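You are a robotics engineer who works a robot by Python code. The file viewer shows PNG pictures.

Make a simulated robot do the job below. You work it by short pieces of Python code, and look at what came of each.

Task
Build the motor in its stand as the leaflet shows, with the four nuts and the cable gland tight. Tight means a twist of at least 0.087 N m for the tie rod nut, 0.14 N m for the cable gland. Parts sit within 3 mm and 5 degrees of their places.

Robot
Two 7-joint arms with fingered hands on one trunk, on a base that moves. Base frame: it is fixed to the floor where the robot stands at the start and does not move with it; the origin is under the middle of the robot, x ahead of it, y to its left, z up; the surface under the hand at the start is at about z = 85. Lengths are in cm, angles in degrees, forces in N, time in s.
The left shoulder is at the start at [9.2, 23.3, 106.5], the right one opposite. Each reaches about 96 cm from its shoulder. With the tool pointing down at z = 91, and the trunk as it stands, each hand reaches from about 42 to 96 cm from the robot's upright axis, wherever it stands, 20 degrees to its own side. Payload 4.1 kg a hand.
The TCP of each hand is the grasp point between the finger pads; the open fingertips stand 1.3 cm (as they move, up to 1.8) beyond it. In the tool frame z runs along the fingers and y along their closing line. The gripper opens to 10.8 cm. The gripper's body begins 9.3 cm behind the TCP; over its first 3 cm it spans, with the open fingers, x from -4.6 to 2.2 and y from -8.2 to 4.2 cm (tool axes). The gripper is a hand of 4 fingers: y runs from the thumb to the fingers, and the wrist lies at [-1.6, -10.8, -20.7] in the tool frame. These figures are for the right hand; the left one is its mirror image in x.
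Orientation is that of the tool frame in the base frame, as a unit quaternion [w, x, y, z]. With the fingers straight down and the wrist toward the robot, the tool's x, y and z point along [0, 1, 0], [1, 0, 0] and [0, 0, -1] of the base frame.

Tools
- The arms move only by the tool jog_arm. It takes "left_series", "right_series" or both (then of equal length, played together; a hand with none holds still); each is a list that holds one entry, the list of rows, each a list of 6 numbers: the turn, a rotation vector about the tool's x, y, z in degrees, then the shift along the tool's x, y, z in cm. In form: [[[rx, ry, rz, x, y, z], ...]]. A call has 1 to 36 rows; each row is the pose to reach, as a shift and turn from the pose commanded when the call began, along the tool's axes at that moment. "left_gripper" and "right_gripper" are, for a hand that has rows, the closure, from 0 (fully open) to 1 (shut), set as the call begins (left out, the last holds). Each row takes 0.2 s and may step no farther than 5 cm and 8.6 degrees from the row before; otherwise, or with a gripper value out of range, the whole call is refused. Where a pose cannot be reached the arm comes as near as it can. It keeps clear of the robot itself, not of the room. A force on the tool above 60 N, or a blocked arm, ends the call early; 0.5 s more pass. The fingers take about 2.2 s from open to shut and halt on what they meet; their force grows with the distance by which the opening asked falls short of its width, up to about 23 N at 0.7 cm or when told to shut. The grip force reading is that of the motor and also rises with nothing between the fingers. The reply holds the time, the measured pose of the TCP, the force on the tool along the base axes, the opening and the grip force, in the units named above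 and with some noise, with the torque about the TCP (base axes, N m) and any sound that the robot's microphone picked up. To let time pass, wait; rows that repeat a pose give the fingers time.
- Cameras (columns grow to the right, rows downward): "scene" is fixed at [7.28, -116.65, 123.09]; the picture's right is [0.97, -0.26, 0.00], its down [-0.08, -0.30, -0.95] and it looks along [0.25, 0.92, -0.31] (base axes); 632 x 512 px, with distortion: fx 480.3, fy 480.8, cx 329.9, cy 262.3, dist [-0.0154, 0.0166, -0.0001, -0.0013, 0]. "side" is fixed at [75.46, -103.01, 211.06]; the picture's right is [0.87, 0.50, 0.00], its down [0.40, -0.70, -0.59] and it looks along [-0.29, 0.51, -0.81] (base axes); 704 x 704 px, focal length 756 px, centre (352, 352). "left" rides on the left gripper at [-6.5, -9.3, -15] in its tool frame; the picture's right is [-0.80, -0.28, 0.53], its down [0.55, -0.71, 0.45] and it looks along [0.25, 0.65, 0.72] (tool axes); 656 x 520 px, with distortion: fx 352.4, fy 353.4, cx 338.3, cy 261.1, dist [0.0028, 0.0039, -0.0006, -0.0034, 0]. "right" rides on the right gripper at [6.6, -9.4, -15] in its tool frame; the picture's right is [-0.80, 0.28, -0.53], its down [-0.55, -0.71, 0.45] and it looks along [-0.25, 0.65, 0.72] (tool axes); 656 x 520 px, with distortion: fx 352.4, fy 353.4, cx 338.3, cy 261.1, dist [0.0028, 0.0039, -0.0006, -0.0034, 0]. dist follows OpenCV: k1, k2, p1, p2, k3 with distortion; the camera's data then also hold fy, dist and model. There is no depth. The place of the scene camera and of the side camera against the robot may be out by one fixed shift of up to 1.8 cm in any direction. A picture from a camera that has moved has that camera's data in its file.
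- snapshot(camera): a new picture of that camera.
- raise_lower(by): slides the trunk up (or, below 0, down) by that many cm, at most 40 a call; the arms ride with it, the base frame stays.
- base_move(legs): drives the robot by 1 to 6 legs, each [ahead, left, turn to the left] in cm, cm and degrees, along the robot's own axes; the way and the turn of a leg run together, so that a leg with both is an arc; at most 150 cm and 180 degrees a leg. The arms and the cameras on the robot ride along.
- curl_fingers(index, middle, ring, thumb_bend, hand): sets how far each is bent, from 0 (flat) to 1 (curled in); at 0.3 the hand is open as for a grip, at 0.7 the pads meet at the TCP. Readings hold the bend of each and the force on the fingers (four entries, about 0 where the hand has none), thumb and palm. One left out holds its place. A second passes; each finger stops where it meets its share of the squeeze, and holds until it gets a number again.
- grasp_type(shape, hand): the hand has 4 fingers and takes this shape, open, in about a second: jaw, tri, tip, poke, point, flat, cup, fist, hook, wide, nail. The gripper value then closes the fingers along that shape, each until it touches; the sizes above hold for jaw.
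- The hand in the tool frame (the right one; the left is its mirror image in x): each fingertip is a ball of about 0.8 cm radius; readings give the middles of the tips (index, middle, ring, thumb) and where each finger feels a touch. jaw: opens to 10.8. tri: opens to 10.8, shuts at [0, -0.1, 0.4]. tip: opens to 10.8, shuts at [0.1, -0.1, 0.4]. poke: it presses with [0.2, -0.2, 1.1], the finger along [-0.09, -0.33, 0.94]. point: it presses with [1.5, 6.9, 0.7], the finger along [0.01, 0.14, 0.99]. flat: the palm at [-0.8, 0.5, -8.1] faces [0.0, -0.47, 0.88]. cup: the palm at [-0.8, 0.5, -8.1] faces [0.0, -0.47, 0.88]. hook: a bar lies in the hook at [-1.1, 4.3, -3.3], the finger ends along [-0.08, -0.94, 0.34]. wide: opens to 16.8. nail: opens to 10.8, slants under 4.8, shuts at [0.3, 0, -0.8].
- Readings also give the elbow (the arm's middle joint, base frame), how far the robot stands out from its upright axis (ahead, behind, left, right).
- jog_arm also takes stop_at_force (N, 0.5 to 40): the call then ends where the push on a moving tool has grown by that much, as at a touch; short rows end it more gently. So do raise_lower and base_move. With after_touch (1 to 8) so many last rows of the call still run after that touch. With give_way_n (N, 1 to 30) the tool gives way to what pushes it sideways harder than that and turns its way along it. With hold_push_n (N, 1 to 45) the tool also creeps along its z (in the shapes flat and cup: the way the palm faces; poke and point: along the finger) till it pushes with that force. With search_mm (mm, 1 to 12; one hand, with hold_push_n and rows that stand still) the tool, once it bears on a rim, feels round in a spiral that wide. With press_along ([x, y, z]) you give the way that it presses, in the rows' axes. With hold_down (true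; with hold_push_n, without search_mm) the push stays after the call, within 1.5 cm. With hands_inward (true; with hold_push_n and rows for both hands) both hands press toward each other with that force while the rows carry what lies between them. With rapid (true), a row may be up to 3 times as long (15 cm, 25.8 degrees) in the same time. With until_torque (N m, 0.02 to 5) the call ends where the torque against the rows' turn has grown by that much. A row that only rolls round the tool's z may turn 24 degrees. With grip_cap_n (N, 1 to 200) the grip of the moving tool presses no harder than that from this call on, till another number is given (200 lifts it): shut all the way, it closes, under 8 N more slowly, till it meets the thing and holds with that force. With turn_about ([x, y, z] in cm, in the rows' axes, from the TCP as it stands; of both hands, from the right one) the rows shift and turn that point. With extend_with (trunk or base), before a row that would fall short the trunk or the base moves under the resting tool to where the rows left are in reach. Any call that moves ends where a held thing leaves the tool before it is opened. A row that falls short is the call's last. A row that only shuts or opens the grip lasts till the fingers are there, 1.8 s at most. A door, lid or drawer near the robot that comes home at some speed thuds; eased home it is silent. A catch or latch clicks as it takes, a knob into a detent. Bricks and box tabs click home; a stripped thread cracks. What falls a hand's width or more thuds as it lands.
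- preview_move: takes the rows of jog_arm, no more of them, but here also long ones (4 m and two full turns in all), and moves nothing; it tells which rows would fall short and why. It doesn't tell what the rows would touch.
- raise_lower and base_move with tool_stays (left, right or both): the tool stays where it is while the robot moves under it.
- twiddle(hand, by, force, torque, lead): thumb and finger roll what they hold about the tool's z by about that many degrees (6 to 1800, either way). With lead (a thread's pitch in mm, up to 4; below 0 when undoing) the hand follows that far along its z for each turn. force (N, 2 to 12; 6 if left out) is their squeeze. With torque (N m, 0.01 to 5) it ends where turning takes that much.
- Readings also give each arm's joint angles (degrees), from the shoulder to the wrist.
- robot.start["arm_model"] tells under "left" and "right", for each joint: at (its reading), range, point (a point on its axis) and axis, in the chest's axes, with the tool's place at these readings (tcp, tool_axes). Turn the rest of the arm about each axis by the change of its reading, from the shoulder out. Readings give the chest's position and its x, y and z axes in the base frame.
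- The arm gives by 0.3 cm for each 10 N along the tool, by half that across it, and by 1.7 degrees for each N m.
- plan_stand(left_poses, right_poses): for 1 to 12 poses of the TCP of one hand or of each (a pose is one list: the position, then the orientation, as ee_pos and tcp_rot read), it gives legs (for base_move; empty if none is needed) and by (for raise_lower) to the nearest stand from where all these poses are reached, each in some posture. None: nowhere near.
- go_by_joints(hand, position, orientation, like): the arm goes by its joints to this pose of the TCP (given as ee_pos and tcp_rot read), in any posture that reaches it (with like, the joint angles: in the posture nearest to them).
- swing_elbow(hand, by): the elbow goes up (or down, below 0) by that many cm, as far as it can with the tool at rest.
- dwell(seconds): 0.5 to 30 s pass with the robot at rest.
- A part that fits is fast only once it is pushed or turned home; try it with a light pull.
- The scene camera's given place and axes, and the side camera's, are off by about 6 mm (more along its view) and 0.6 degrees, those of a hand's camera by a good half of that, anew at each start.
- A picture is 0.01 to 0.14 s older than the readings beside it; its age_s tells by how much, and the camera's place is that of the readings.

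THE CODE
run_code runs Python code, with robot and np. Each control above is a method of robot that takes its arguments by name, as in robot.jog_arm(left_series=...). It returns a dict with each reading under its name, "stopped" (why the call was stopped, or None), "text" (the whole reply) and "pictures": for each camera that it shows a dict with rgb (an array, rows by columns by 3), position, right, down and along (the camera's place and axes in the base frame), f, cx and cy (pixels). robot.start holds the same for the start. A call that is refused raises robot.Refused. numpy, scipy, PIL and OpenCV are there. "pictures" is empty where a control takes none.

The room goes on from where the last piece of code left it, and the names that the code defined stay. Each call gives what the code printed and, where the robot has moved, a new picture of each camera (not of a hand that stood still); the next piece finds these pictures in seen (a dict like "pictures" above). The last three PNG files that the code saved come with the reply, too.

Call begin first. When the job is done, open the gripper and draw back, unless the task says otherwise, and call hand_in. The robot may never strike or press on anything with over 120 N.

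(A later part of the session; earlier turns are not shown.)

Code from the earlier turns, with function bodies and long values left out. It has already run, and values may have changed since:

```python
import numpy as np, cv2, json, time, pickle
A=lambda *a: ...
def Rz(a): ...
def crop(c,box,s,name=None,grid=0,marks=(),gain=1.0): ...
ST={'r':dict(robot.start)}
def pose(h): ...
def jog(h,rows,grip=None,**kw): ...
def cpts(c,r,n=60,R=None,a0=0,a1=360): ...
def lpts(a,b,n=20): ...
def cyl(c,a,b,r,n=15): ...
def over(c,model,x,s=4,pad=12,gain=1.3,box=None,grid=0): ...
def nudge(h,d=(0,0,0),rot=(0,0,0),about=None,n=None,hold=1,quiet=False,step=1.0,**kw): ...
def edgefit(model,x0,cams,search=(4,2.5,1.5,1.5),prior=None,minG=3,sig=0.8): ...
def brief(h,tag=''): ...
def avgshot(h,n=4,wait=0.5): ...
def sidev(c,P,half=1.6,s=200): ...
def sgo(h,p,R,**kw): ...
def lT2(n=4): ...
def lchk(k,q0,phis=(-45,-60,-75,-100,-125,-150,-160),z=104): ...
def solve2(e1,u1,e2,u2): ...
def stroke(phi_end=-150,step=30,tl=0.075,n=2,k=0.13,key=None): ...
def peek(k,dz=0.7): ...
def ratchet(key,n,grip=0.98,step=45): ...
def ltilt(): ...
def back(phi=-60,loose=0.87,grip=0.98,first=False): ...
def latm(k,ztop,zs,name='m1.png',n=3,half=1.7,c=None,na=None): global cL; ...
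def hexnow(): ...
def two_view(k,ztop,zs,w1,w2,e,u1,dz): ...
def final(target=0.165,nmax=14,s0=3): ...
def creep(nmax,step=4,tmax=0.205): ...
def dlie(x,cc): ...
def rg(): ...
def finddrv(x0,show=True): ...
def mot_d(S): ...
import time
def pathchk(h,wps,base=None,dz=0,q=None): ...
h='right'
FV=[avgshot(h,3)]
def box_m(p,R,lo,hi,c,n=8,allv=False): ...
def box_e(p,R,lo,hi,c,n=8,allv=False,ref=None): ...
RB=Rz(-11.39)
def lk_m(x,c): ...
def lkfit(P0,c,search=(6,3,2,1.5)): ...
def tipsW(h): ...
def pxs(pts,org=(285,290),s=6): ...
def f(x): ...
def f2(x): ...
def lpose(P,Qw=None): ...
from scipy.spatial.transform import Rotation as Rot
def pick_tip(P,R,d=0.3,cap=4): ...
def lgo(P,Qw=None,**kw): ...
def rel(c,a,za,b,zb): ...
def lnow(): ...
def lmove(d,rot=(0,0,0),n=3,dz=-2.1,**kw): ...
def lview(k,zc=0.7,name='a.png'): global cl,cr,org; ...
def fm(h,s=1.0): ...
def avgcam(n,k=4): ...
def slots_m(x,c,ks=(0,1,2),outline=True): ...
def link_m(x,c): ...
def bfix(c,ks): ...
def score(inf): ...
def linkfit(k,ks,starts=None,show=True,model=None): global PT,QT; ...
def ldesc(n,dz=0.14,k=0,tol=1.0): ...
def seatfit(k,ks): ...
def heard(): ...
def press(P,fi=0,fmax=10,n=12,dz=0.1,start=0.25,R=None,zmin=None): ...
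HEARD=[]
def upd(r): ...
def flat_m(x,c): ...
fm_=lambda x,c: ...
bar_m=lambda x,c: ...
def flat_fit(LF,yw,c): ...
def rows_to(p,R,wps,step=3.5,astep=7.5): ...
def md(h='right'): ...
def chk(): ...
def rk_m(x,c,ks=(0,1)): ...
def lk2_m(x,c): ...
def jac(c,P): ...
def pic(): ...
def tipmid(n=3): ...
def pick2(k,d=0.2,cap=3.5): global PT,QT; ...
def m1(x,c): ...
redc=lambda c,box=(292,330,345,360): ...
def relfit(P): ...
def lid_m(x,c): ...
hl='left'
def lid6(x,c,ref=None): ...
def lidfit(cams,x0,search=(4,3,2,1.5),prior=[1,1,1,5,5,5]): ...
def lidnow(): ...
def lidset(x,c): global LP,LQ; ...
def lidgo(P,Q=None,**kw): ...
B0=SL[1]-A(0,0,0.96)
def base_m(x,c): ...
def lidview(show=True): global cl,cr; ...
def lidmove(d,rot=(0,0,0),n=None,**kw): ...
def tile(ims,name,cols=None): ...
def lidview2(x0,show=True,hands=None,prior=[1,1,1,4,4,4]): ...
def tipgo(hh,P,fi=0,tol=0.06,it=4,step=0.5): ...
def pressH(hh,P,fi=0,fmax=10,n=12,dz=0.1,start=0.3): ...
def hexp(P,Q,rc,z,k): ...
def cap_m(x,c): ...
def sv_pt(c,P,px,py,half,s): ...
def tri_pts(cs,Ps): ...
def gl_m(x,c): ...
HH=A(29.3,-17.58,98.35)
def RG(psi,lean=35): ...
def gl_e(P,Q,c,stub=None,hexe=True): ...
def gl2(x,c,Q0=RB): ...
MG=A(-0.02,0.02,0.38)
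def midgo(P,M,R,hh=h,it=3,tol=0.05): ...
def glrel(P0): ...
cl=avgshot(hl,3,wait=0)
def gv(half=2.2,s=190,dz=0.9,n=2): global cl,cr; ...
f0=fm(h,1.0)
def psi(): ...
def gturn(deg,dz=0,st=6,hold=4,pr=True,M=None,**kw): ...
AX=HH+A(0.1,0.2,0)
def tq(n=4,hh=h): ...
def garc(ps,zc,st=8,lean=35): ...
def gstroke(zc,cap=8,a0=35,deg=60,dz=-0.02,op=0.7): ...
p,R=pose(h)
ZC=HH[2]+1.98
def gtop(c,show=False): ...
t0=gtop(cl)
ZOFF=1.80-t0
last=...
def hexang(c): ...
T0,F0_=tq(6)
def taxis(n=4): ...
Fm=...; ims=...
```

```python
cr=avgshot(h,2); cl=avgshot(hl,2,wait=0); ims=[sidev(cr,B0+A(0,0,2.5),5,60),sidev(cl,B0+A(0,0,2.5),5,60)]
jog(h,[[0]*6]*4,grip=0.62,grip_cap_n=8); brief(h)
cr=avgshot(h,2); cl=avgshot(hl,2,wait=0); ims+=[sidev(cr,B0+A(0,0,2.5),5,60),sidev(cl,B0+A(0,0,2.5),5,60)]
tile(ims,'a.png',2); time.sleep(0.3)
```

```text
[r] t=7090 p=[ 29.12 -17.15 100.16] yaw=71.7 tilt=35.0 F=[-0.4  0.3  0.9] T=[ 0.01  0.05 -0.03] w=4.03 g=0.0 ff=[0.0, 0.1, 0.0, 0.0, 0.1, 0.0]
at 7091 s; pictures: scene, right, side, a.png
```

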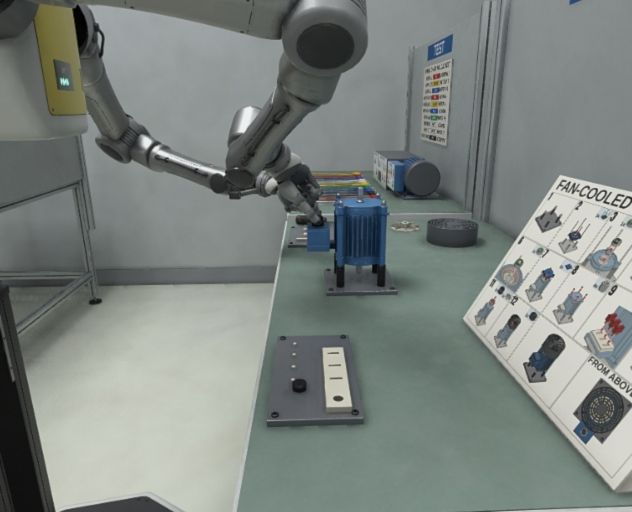

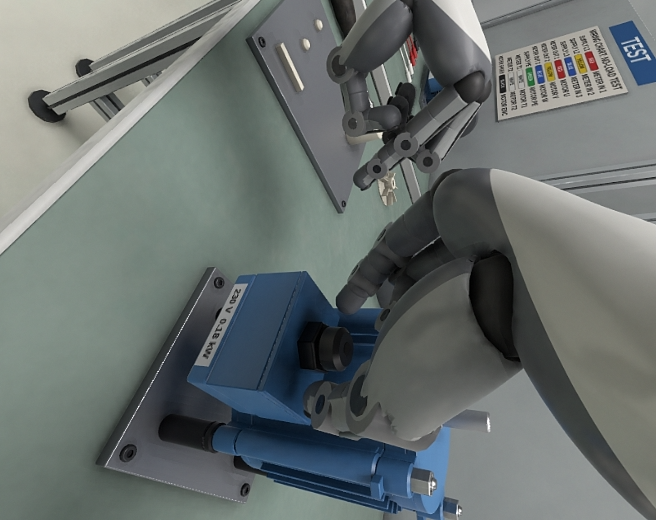

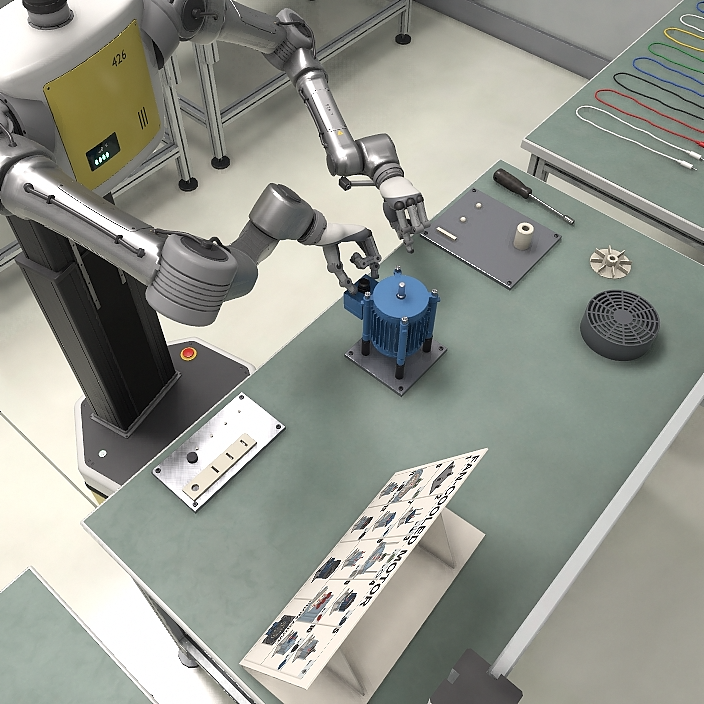

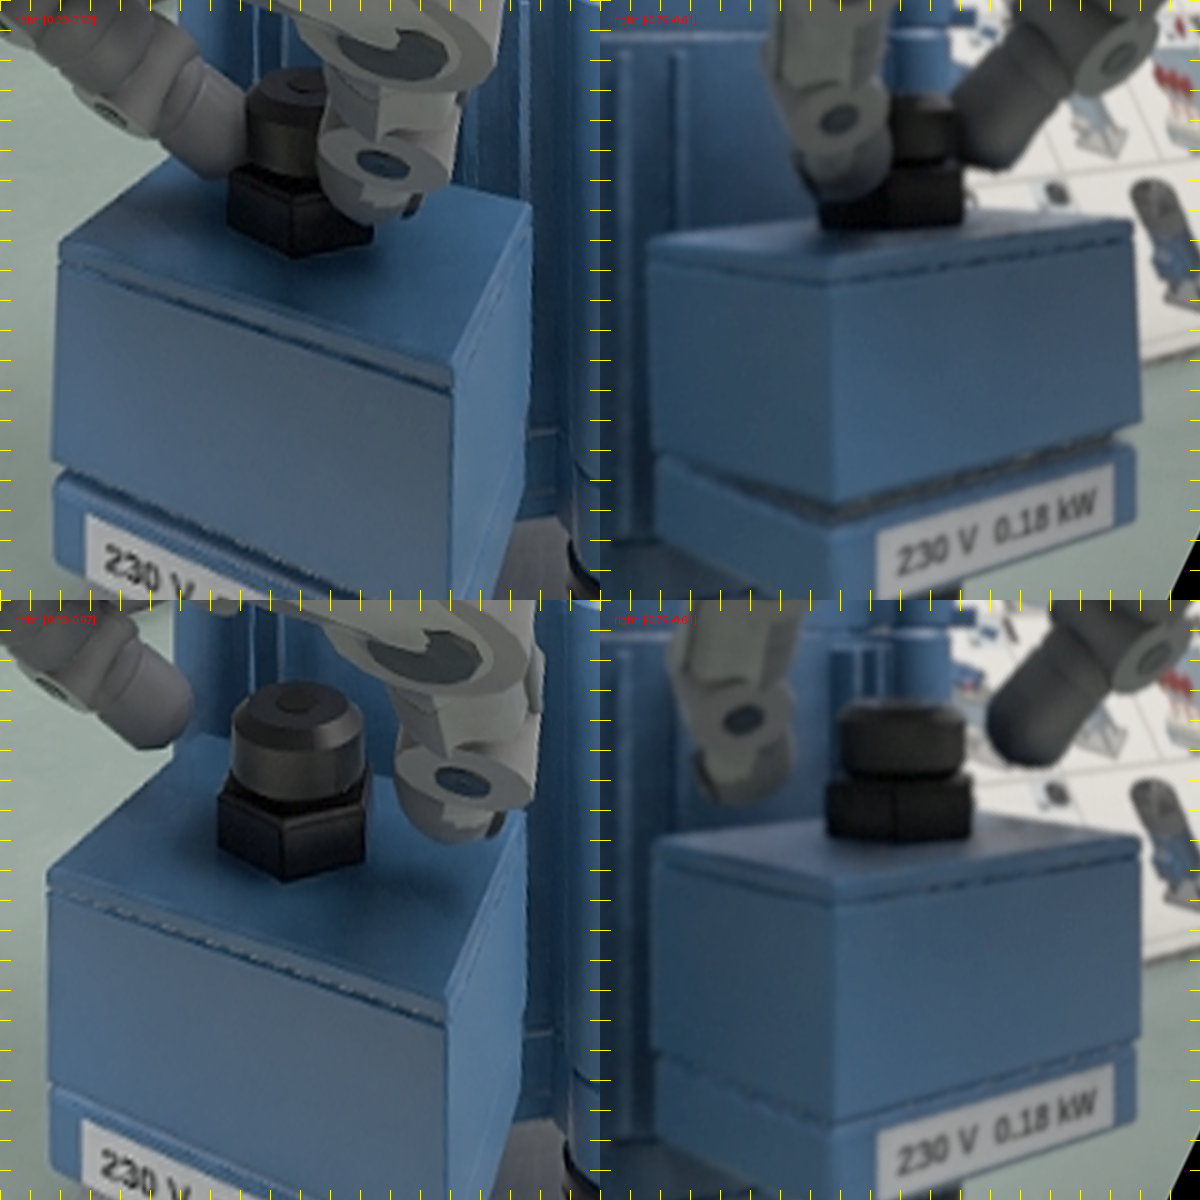

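```python
jog(h,[[0]*6]*3,grip=0.67); garc(19,HH[2]+1.45); T0,F0_=tq(4); print(T0.round(2),F0_.round(1))
for i in range(9):
    r=nudge(h,(0,0,-0.1),n=1,hold=4,quiet=True); f_=A(r[h+'_mean force'])-F0_; p,R=pose(h)
    print(i,(p+R@MG-HH).round(2),f_.round(1),r[h+'_finger forces'][::4],r[h+'_torque'])
    if r.get('heard') or f_[2]>8: break
tile(gv(3,140,n=2),'a.png'); time.sleep(0.3)
```

```text
[ 0.01  0.01 -0.  ] [ 0.  -0.3  0.1]
0 [0.06 0.18 1.48] [0.  0.3 0.1] [0.0, 0.1] [0.0, 0.0, 0.01]
1 [0.03 0.06 1.44] [-0.   0.6  0. ] [0.0, 0.0] [0.0, 0.01, -0.02]
2 [0.17 0.06 1.11] [-0.2  0.1 -0.2] [0.1, 0.1] [0.01, -0.01, 0.0]
3 [0.08 0.15 1.02] [0.1 0.4 0. ] [0.0, 0.0] [-0.02, -0.01, -0.01]
4 [0.16 0.21 1.02] [ 0.2  0.2 -0.2] [0.1, 0.0] [-0.03, -0.02, 0.0]
5 [0.24 0.18 0.85] [1.8 0.4 1.4] [0.9, 0.0] [0.0, 0.03, -0.01]
6 [0.01 0.18 0.82] [1.5 0.4 5.3] [0.0, 0.0] [0.51, -0.27, -0.06]
7 [0.04 0.21 0.8 ] [1.  0.3 5.6] [1.3, 0.0] [-0.07, 0.11, -0.04]
   HEARD snap 7106.4
8 [0.03 0.18 0.79] [0.2 0.3 8.9] [8.3, 1.6] [0.15, 0.0, 0.01]
at 7107 s; pictures: scene, right, side, a.png
```

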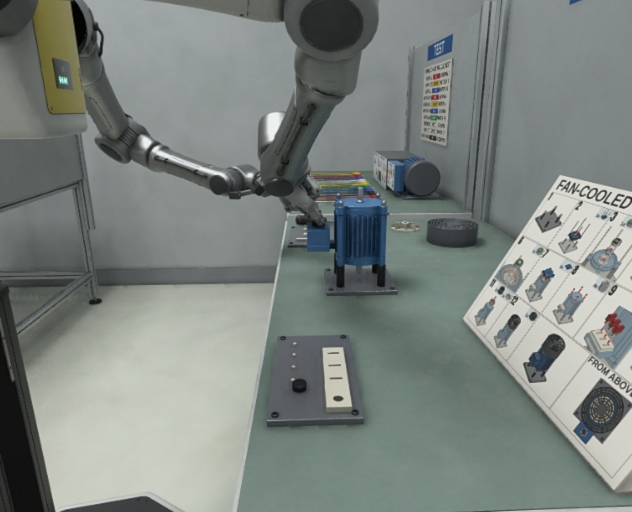

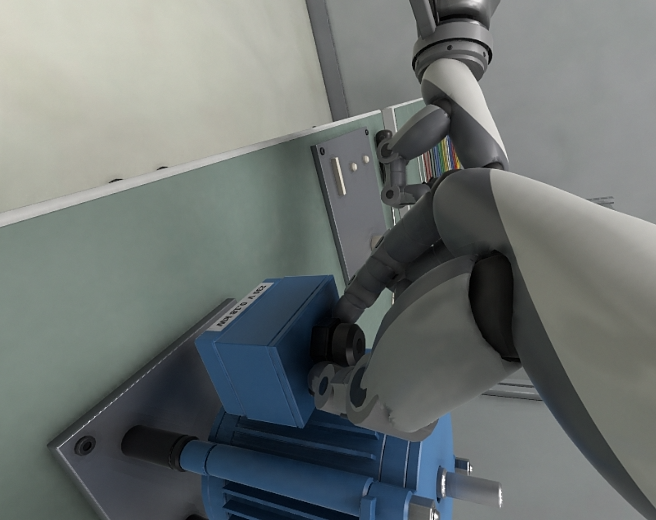

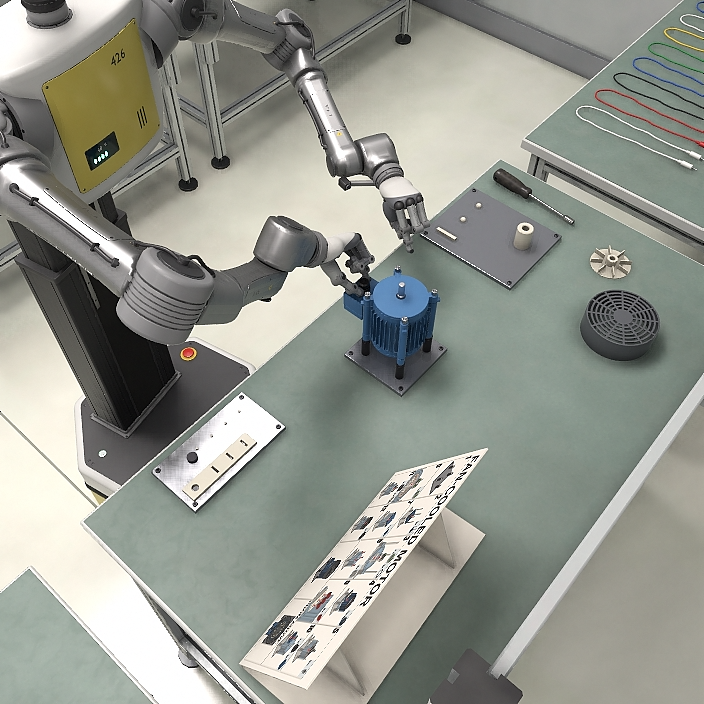

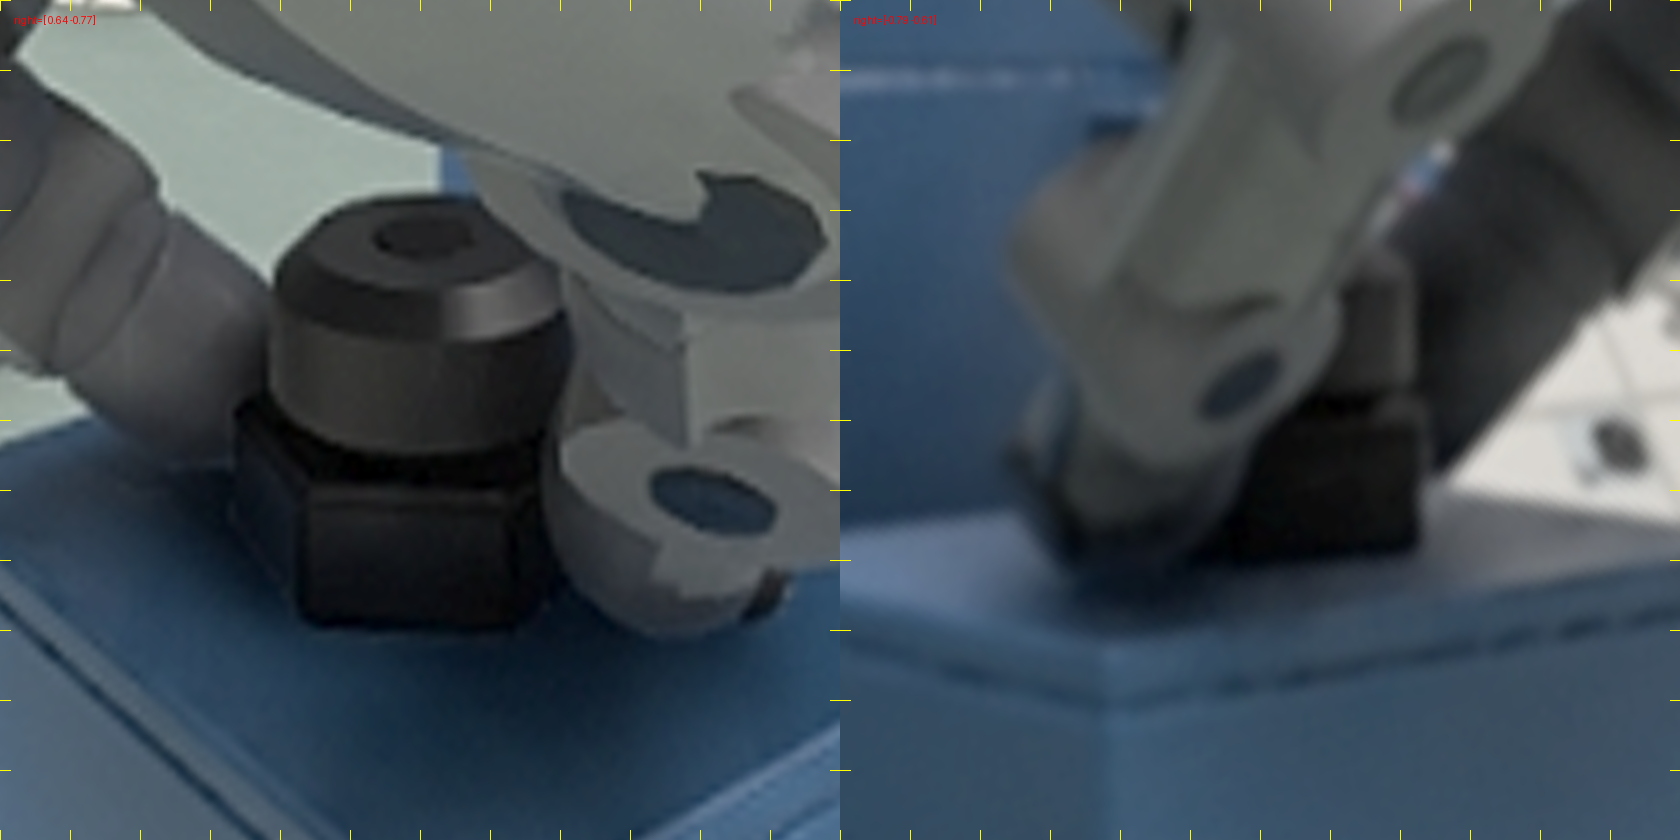

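```python
r=nudge(h,(0,0,0.25),n=1,hold=4,quiet=True); p,R=pose(h); print((p+R@MG-HH).round(2),(A(r[h+'_mean force'])-F0_).round(1),r[h+'_finger forces'][::4],r[h+'_fingertips'])
def gl3(x,c,a0=19):
    P=A(x[:3]); Q=RB@Rz(x[3]); v=(c['position']-HH)@RB; az=np.degrees(np.arctan2(v[1],v[0])); L=[]
    for k in range(6):
        if np.cos(np.radians(60*k+30+a0-az))>0.3 and np.sin(np.radians(60*k+30+a0-az))<0.6: L.append(lpts(hexp(P,Q,1.43,0,k)*.9+.1*hexp(P,Q,1.43,0,k+1),hexp(P,Q,1.43,0,k)*.1+.9*hexp(P,Q,1.43,0,k+1),8))
        if np.cos(np.radians(60*k+a0-az))>0.5: L.append(lpts(hexp(P,Q,1.43,0.1,k),hexp(P,Q,1.43,0.65,k),6))
    return L+[cpts(P+A(0,0,2.03),0.85,16,R=RB,a0=az+150,a1=az+250),cpts(P+A(0,0,2.03),0.36,16),cpts(P+A(0,0,1.72),1.08,14,R=RB,a0=az-80,a1=az+30)]+cyl(c,P+A(0,0,1.1),P+A(0,0,1.7),1.08,6)[:1]
MC=A(0.05,-0.08,0.37)
def glax(a0=19,show=True):
    c=avgshot(h,3); m=lambda x,c:gl3(x,c,a0); x,inf=edgefit(m,np.r_[HH+A(0.1,0.15,0.05),a0],[c],search=(5,4,3,2,1.5),prior=[1,1,.03,5])
    d=x[:3]-(c['tp']+c['tR']@MC); print('gland',(x[:3]-HH).round(2),'ang %.1f'%x[3],inf,'rel pinch',d.round(2))
    if show: over(c,m,x,10,pad=20).save('a.png'); time.sleep(0.3)
    return x,d
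x,d=glax()
```

```text
[0.   0.13 0.85] [-1.6 -0.5  4.6] [4.5, 0.2] [[-0.06, 1.96, 0.41], [-0.87, -0.4, -5.23], [-2.78, -0.73, -6.14], [-0.16, -2.07, 0.31]]
gland [0.22 0.14 0.05] ang 14.9 used 71/80 med 0.30px in 0.68 rel pinch [ 0.25  0.24 -0.71]
at 7109 s; pictures: scene, side, a.png
```

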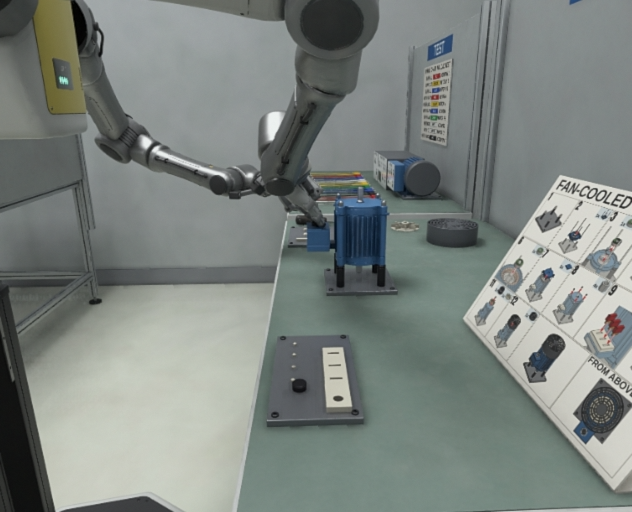

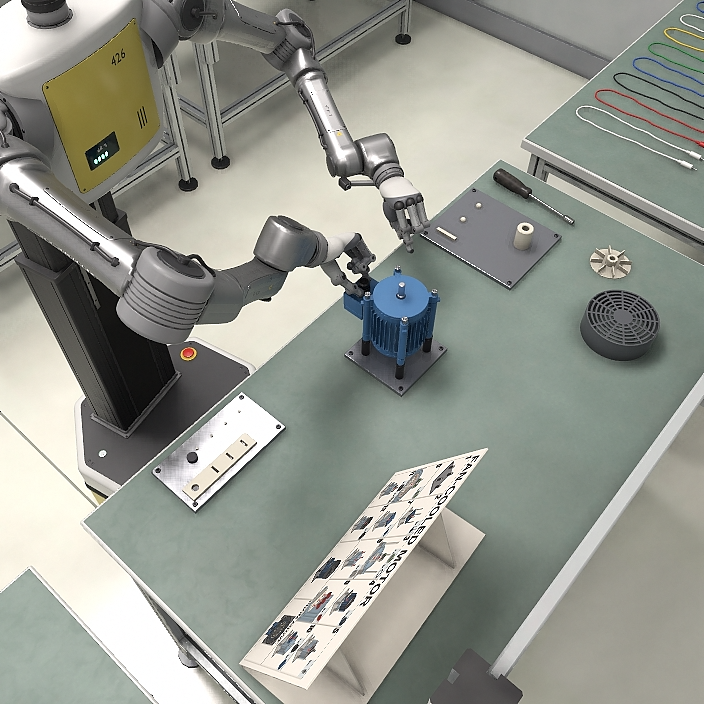

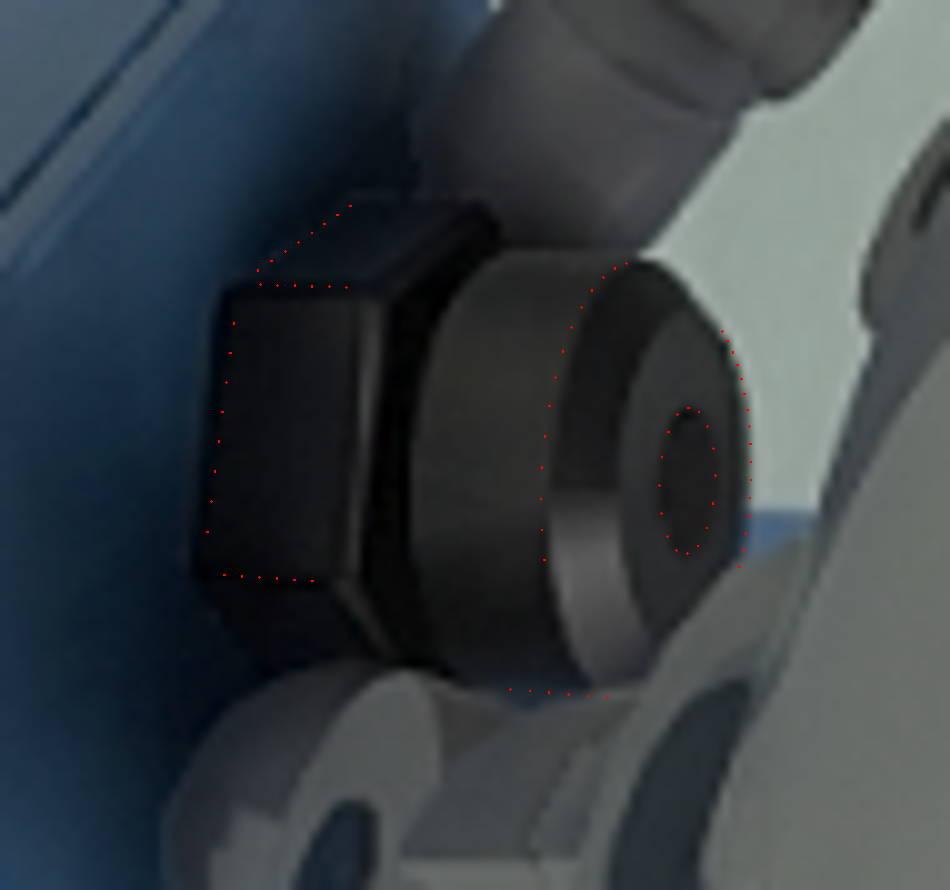

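```python
r=nudge(h,(0.05,0,0.12),n=1,hold=3,quiet=True)
r=jog(h,[[0]*6]*6,grip=1.0,grip_cap_n=12); p,R=pose(h); print((p+R@MG-HH).round(2),(A(r[h+'_mean force'])-F0_).round(1),r[h+'_finger forces'][::4],r[h+'_fingertips'],r[h+'_gripper_width'])
def taxis(n=4):
    T,Fm=tq(n); T=T-T0; Fm=Fm-F0_; p,R=pose(h); a=-R@MC/100
    return T[2]+a[0]*Fm[1]-a[1]*Fm[0],Fm,T
def gstep(dg,ims=None,comp=0.012):
    global Fm
    d=np.clip(A(Fm[0],Fm[1],0)*comp,-0.06,0.06)
    p,R=pose(h); r=nudge(h,d,(0,0,dg),about=p+R@MC,n=2,hold=2,quiet=True); ta,Fm,T=taxis(); r=ST['r']; p,R=pose(h)
    c=avgshot(h,1,wait=0); x,inf=edgefit(lambda x,c:gl3(x,c,GA[0]),np.r_[HH+A(0.03,0.0,0.2),GA[0]],[c],search=(5,4,3,2,1.5),prior=[1,1,.03,10]); GA[0]=x[3]
    print('psi %.1f hex %.1f'%(psi(),x[3]),'Taxis %.3f'%ta,'F',Fm.round(1),'T',T.round(2),r[h+'_finger forces'][::4],r[h+'_gripper_width'],(p+R@MC-HH).round(2),(x[:3]-c['tp']-c['tR']@MC).round(2))
    if ims is not None: ims.append(sidev(c,HH+A(0,0,1),2.2,100))
    return ta,Fm
GA=[15.]; ta,Fm,T=taxis(); print(ta,Fm); ims=[]; nH=len(HEARD)
for dg in (0.01,5,5,5):
    ta,Fm=gstep(dg,ims)
    if len(HEARD)>nH or np.linalg.norm(Fm)>12: break
tile(ims,'a.png',4); time.sleep(0.3)
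```

```text
[0.22 0.08 0.88] [0.4 1.4 0.6] [12.2, 9.5] [[0.17, 1.63, 0.45], [-0.84, -0.18, -6.44], [-2.64, -0.37, -7.05], [-0.03, -1.83, 0.21]] 2.06
-0.027168212950007 [1.82 1.99 2.13]
psi 19.0 hex 13.7 Taxis -0.017 F [1.6 2.1 2.1] T [-0.   -0.01 -0.01] [12.3, 9.7] 2.0 [ 0.16 -0.03  0.85] [-0.27 -0.16 -0.61]
psi 23.6 hex 14.8 Taxis -0.129 F [2.5 1.4 2. ] T [-0.04 -0.03 -0.12] [11.7, 10.8] 2.0 [ 0.15 -0.06  0.85] [-0.18 -0.06 -0.66]
psi 28.9 hex 19.3 Taxis -0.142 F [ 1.8 -0.4  4.1] T [-0.01 -0.04 -0.14] [11.8, 12.3] 2.06 [ 0.16 -0.06  0.84] [-0.19 -0.1  -0.63]
psi 33.9 hex 26.7 Taxis -0.080 F [2.7 1.1 3.6] T [-0.04 -0.05 -0.08] [11.4, 11.1] 2.07 [ 0.15 -0.05  0.84] [-0.17 -0.12 -0.64]
at 7126 s; pictures: scene, right, side, a.png
```

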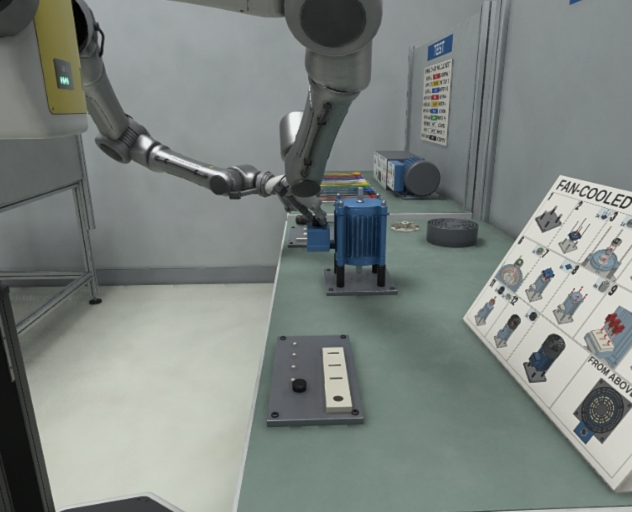

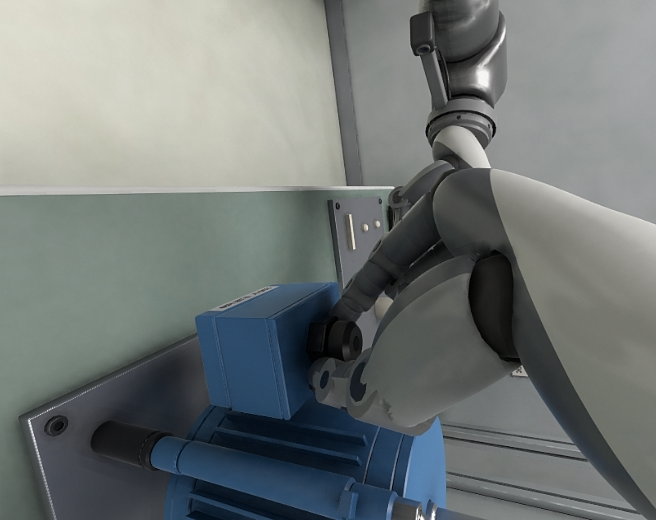

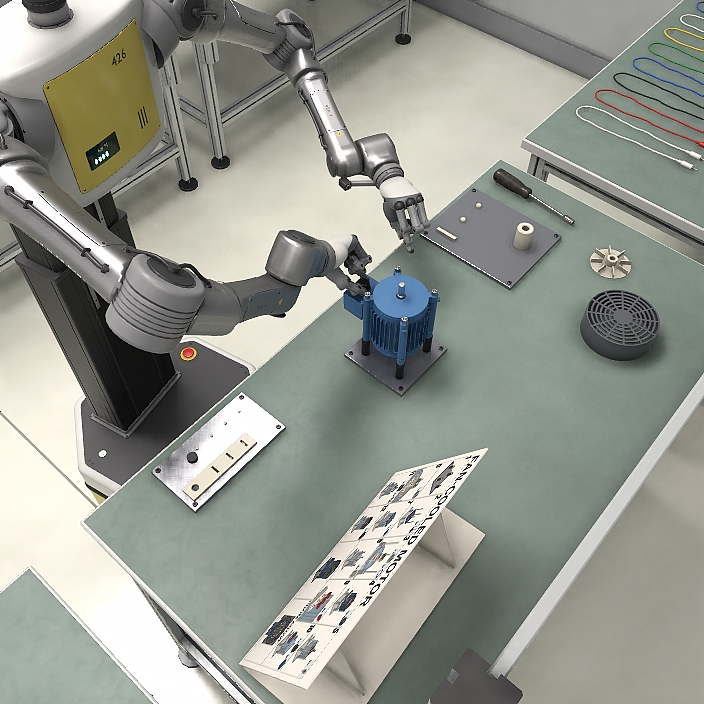

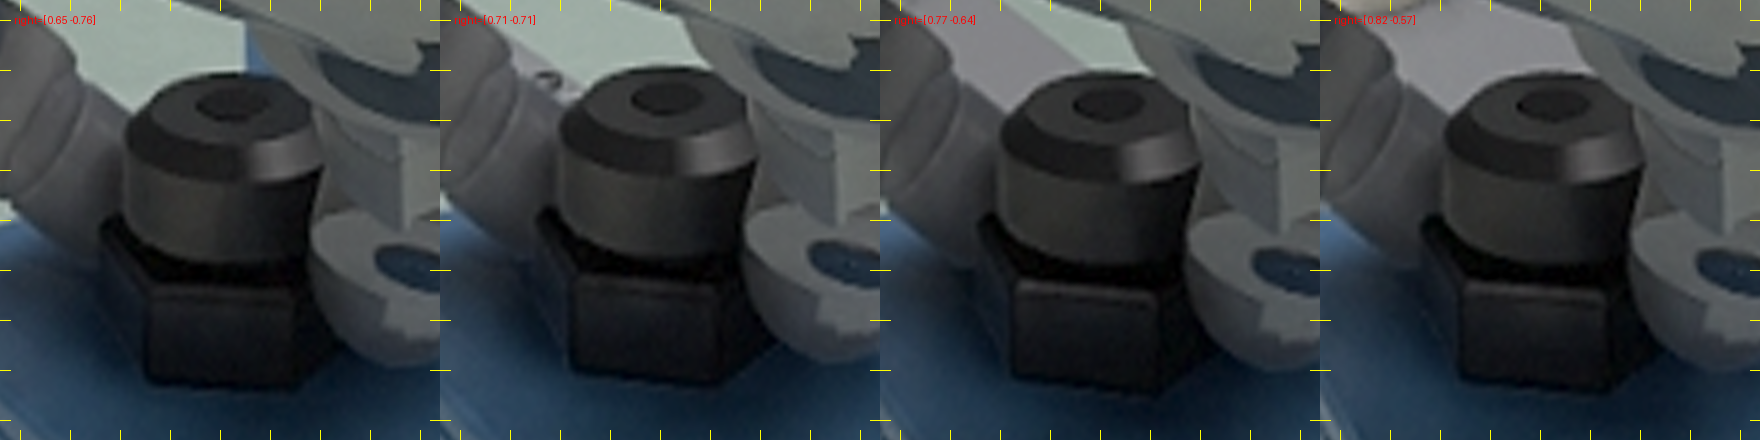

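```python
r=jog(h,[[0]*6]*4,grip=1.0,grip_cap_n=17); ims=[]; nH=len(HEARD); ta,Fm,T=taxis(2)
for i in range(10):
    ta,Fm=gstep(-5,ims)
    if len(HEARD)>nH or np.linalg.norm(Fm)>12 or ta>0.215: break
tile(ims,'a.png',5); time.sleep(0.3)
```

```text
psi 29.4 hex 24.1 Taxis 0.048 F [1.7 1.9 3.6] T [-0.04 -0.05  0.05] [15.6, 15.2] 1.92 [ 0.15 -0.01  0.86] [-0.18 -0.15 -0.65]
psi 24.2 hex 20.4 Taxis 0.101 F [0.2 0.7 3.9] T [-0.05 -0.04  0.1 ] [15.2, 15.6] 1.96 [0.04 0.06 0.89] [-0.08 -0.05 -0.72]
psi 19.2 hex 18.9 Taxis 0.090 F [0.7 1.2 4. ] T [-0.   -0.02  0.09] [15.5, 15.5] 1.9 [0.04 0.07 0.91] [-0.28 -0.25 -0.62]
psi 14.4 hex 16.2 Taxis 0.094 F [2.6 1.  3.7] T [ 0.01 -0.02  0.1 ] [16.2, 15.6] 1.91 [0.1  0.13 0.9 ] [-0.29 -0.22 -0.67]
psi 9.3 hex 17.6 Taxis 0.174 F [0.2 0.3 5.2] T [-0.06 -0.01  0.18] [15.5, 16.6] 1.84 [0.09 0.12 0.91] [-0.27 -0.18 -0.69]
psi 4.5 hex 11.2 Taxis 0.210 F [0.1 0.1 5.4] T [-0.03  0.01  0.21] [15.7, 17.1] 1.85 [0.09 0.14 0.92] [-0.26 -0.17 -0.71]
psi -0.5 hex 7.1 Taxis 0.219 F [0.6 0.3 6.5] T [-0.04 -0.01  0.22] [15.9, 16.7] 1.9 [0.14 0.28 0.98] [-0.32 -0.18 -0.7 ]
at 7150 s; pictures: scene, right, side, a.png
```

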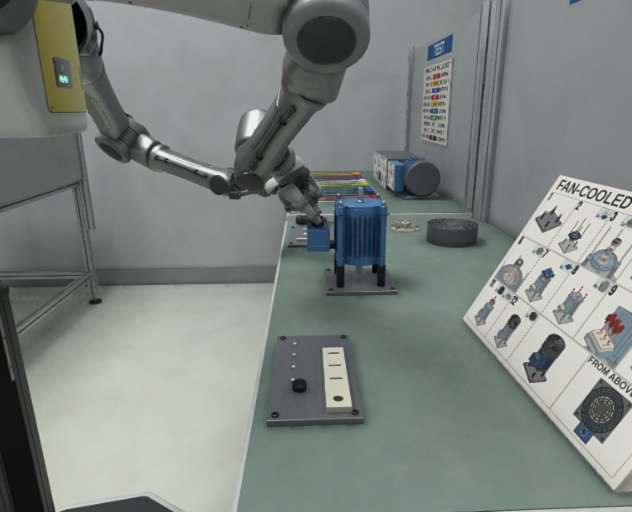

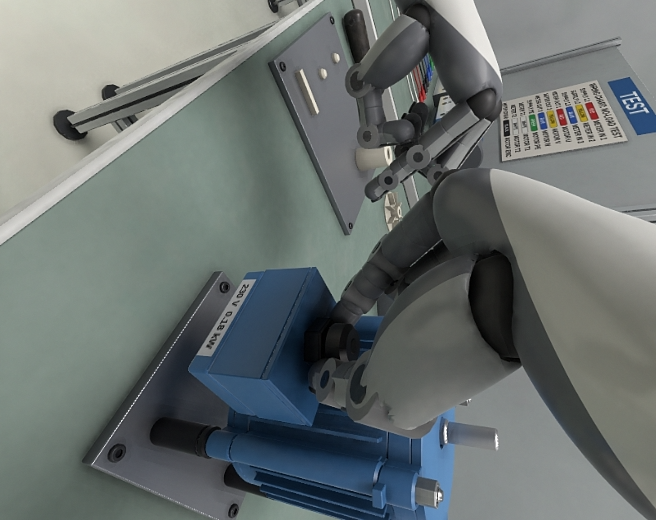

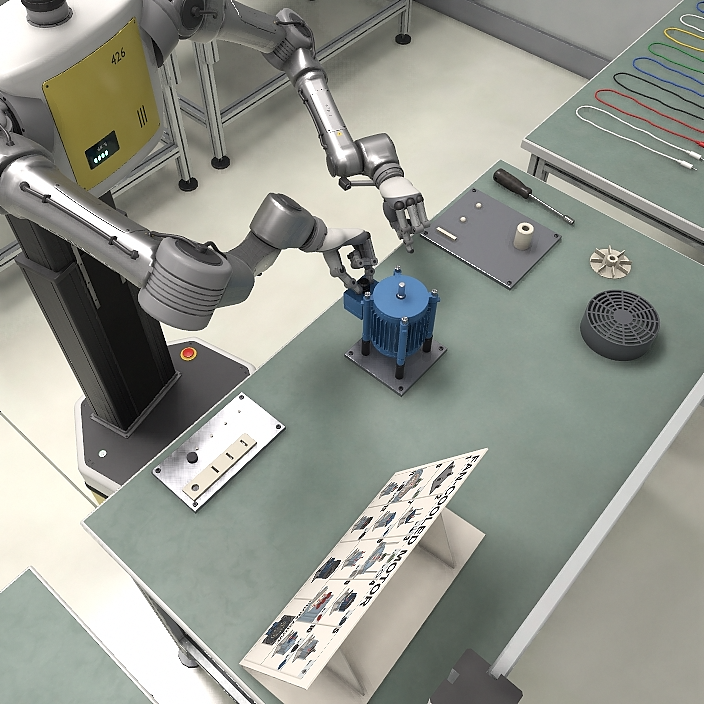

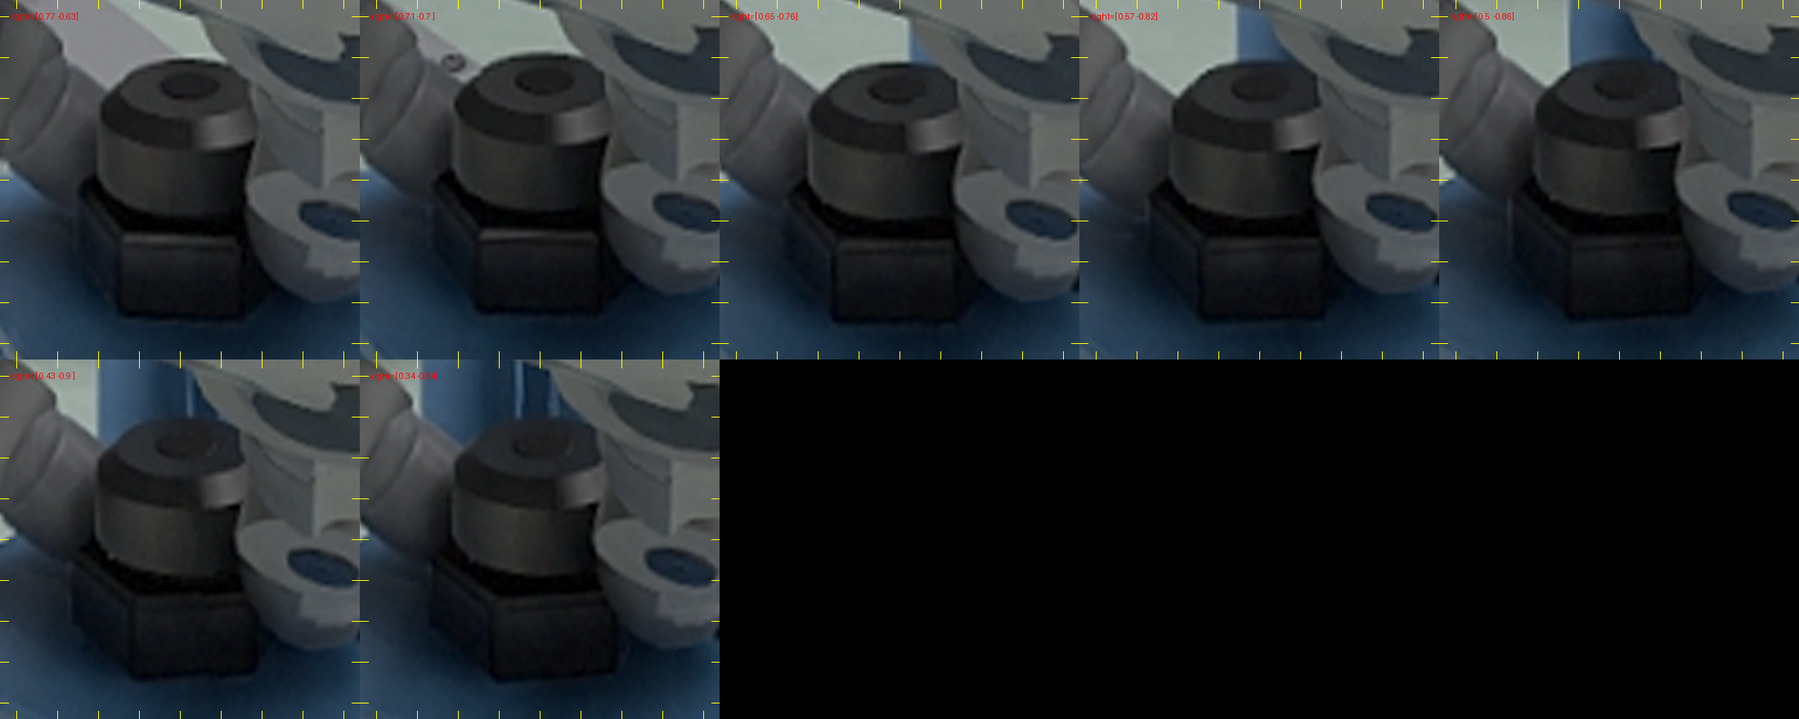

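```python
ims=[]; nH=len(HEARD)
for i in range(4):
    if Fm[2]>3.5: nudge(h,(0,0,0.07),n=1,hold=1,quiet=True)
    ta,Fm=gstep(-4,ims)
    if len(HEARD)>nH or np.linalg.norm(Fm)>12 or ta-0.008*max(Fm[2],0)>0.215: break
tile(ims,'a.png',4); time.sleep(0.3)
```

```text
psi -4.3 hex 4.5 Taxis 0.231 F [ 0.4 -1.2  4.2] T [-0.03 -0.    0.23] [14.5, 16.8] 1.82 [0.23 0.23 1.07] [-0.32 -0.17 -0.76]
psi -8.5 hex 3.8 Taxis 0.246 F [-0.1 -0.3  3. ] T [ 0.03 -0.02  0.24] [15.3, 16.4] 1.82 [0.25 0.21 1.1 ] [-0.14 -0.07 -0.88]
at 7158 s; pictures: scene, right, side, a.png
```

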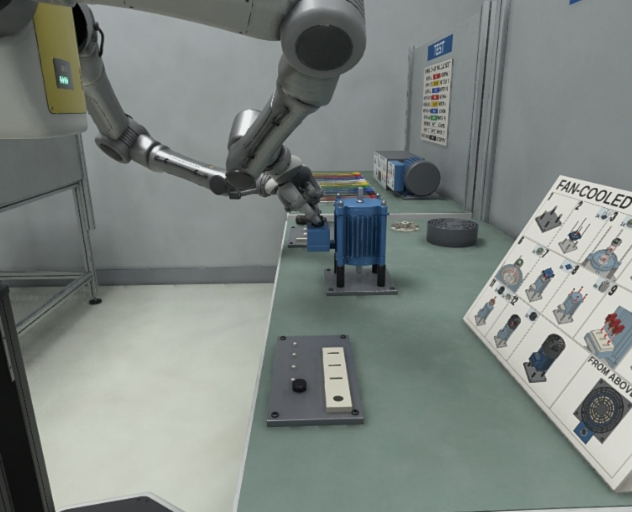

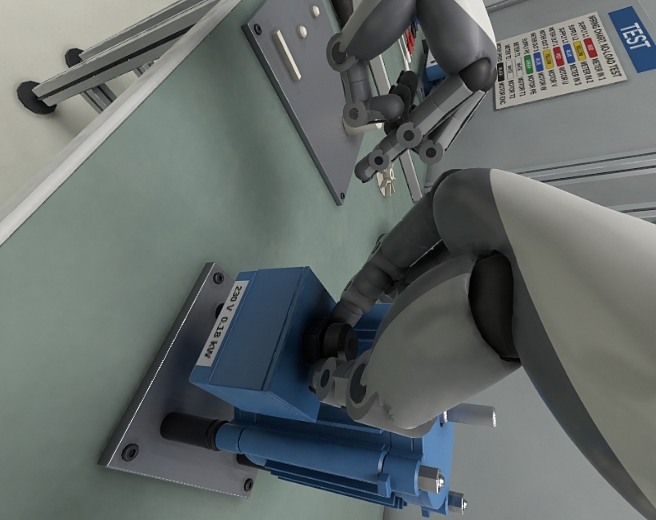

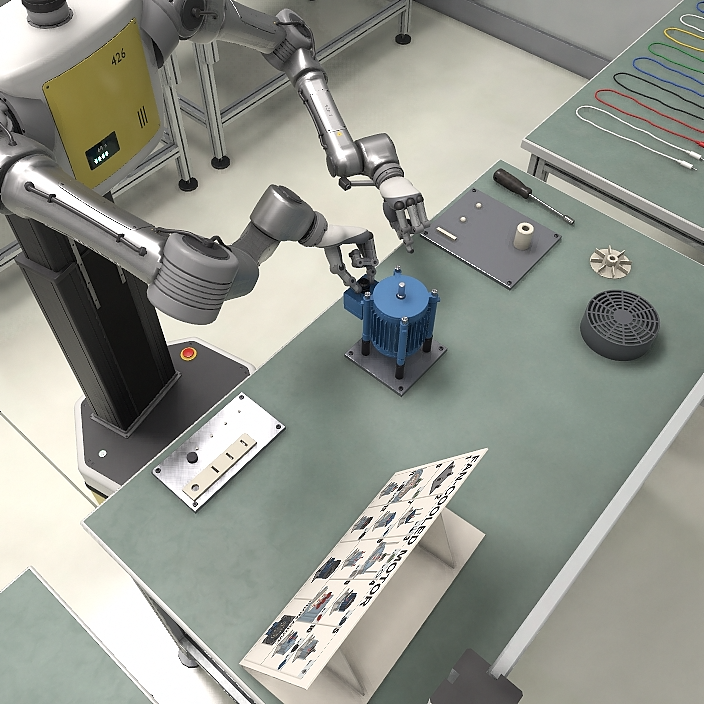

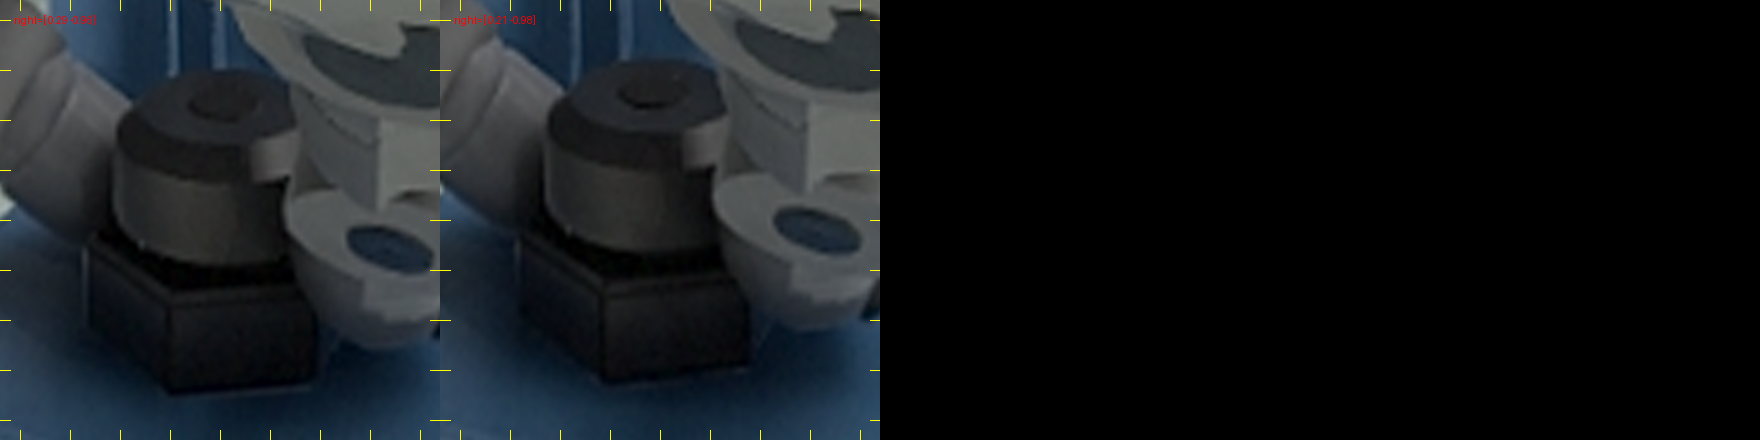

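```python
jog(h,[[0]*6]*3,grip=1.0,grip_cap_n=6); jog(h,[[0]*6]*4,grip=0.6); brief(h)
nudge(h,(0,0,3),step=0.6,quiet=True); p,R=pose(h); sgo(h,p+RB@A(-6,-6,4),R,step=2)
cr=avgshot(h,2); cl=avgshot(hl,2,wait=0); tile([sidev(cr,B0+A(0,0,2.5),5,80),sidev(cl,B0+A(0,0,2.5),5,80)],'a.png'); 
tile([crop(c,(0,0,656,520),1.3) for c in FV],'b.png'); time.sleep(0.3); print(HEARD[-4:])
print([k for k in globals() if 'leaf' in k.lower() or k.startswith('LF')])
```

```text
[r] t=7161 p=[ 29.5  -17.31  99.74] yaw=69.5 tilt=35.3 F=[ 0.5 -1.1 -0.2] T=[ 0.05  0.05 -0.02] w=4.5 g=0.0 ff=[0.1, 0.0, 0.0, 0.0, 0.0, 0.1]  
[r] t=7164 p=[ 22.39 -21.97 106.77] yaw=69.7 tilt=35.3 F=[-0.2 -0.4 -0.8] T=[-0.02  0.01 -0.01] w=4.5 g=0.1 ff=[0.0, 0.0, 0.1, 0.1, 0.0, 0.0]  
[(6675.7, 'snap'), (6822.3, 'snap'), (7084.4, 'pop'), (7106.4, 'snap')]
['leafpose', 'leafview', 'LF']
at 7165 s; pictures: scene, right, side, a.png, b.png
```

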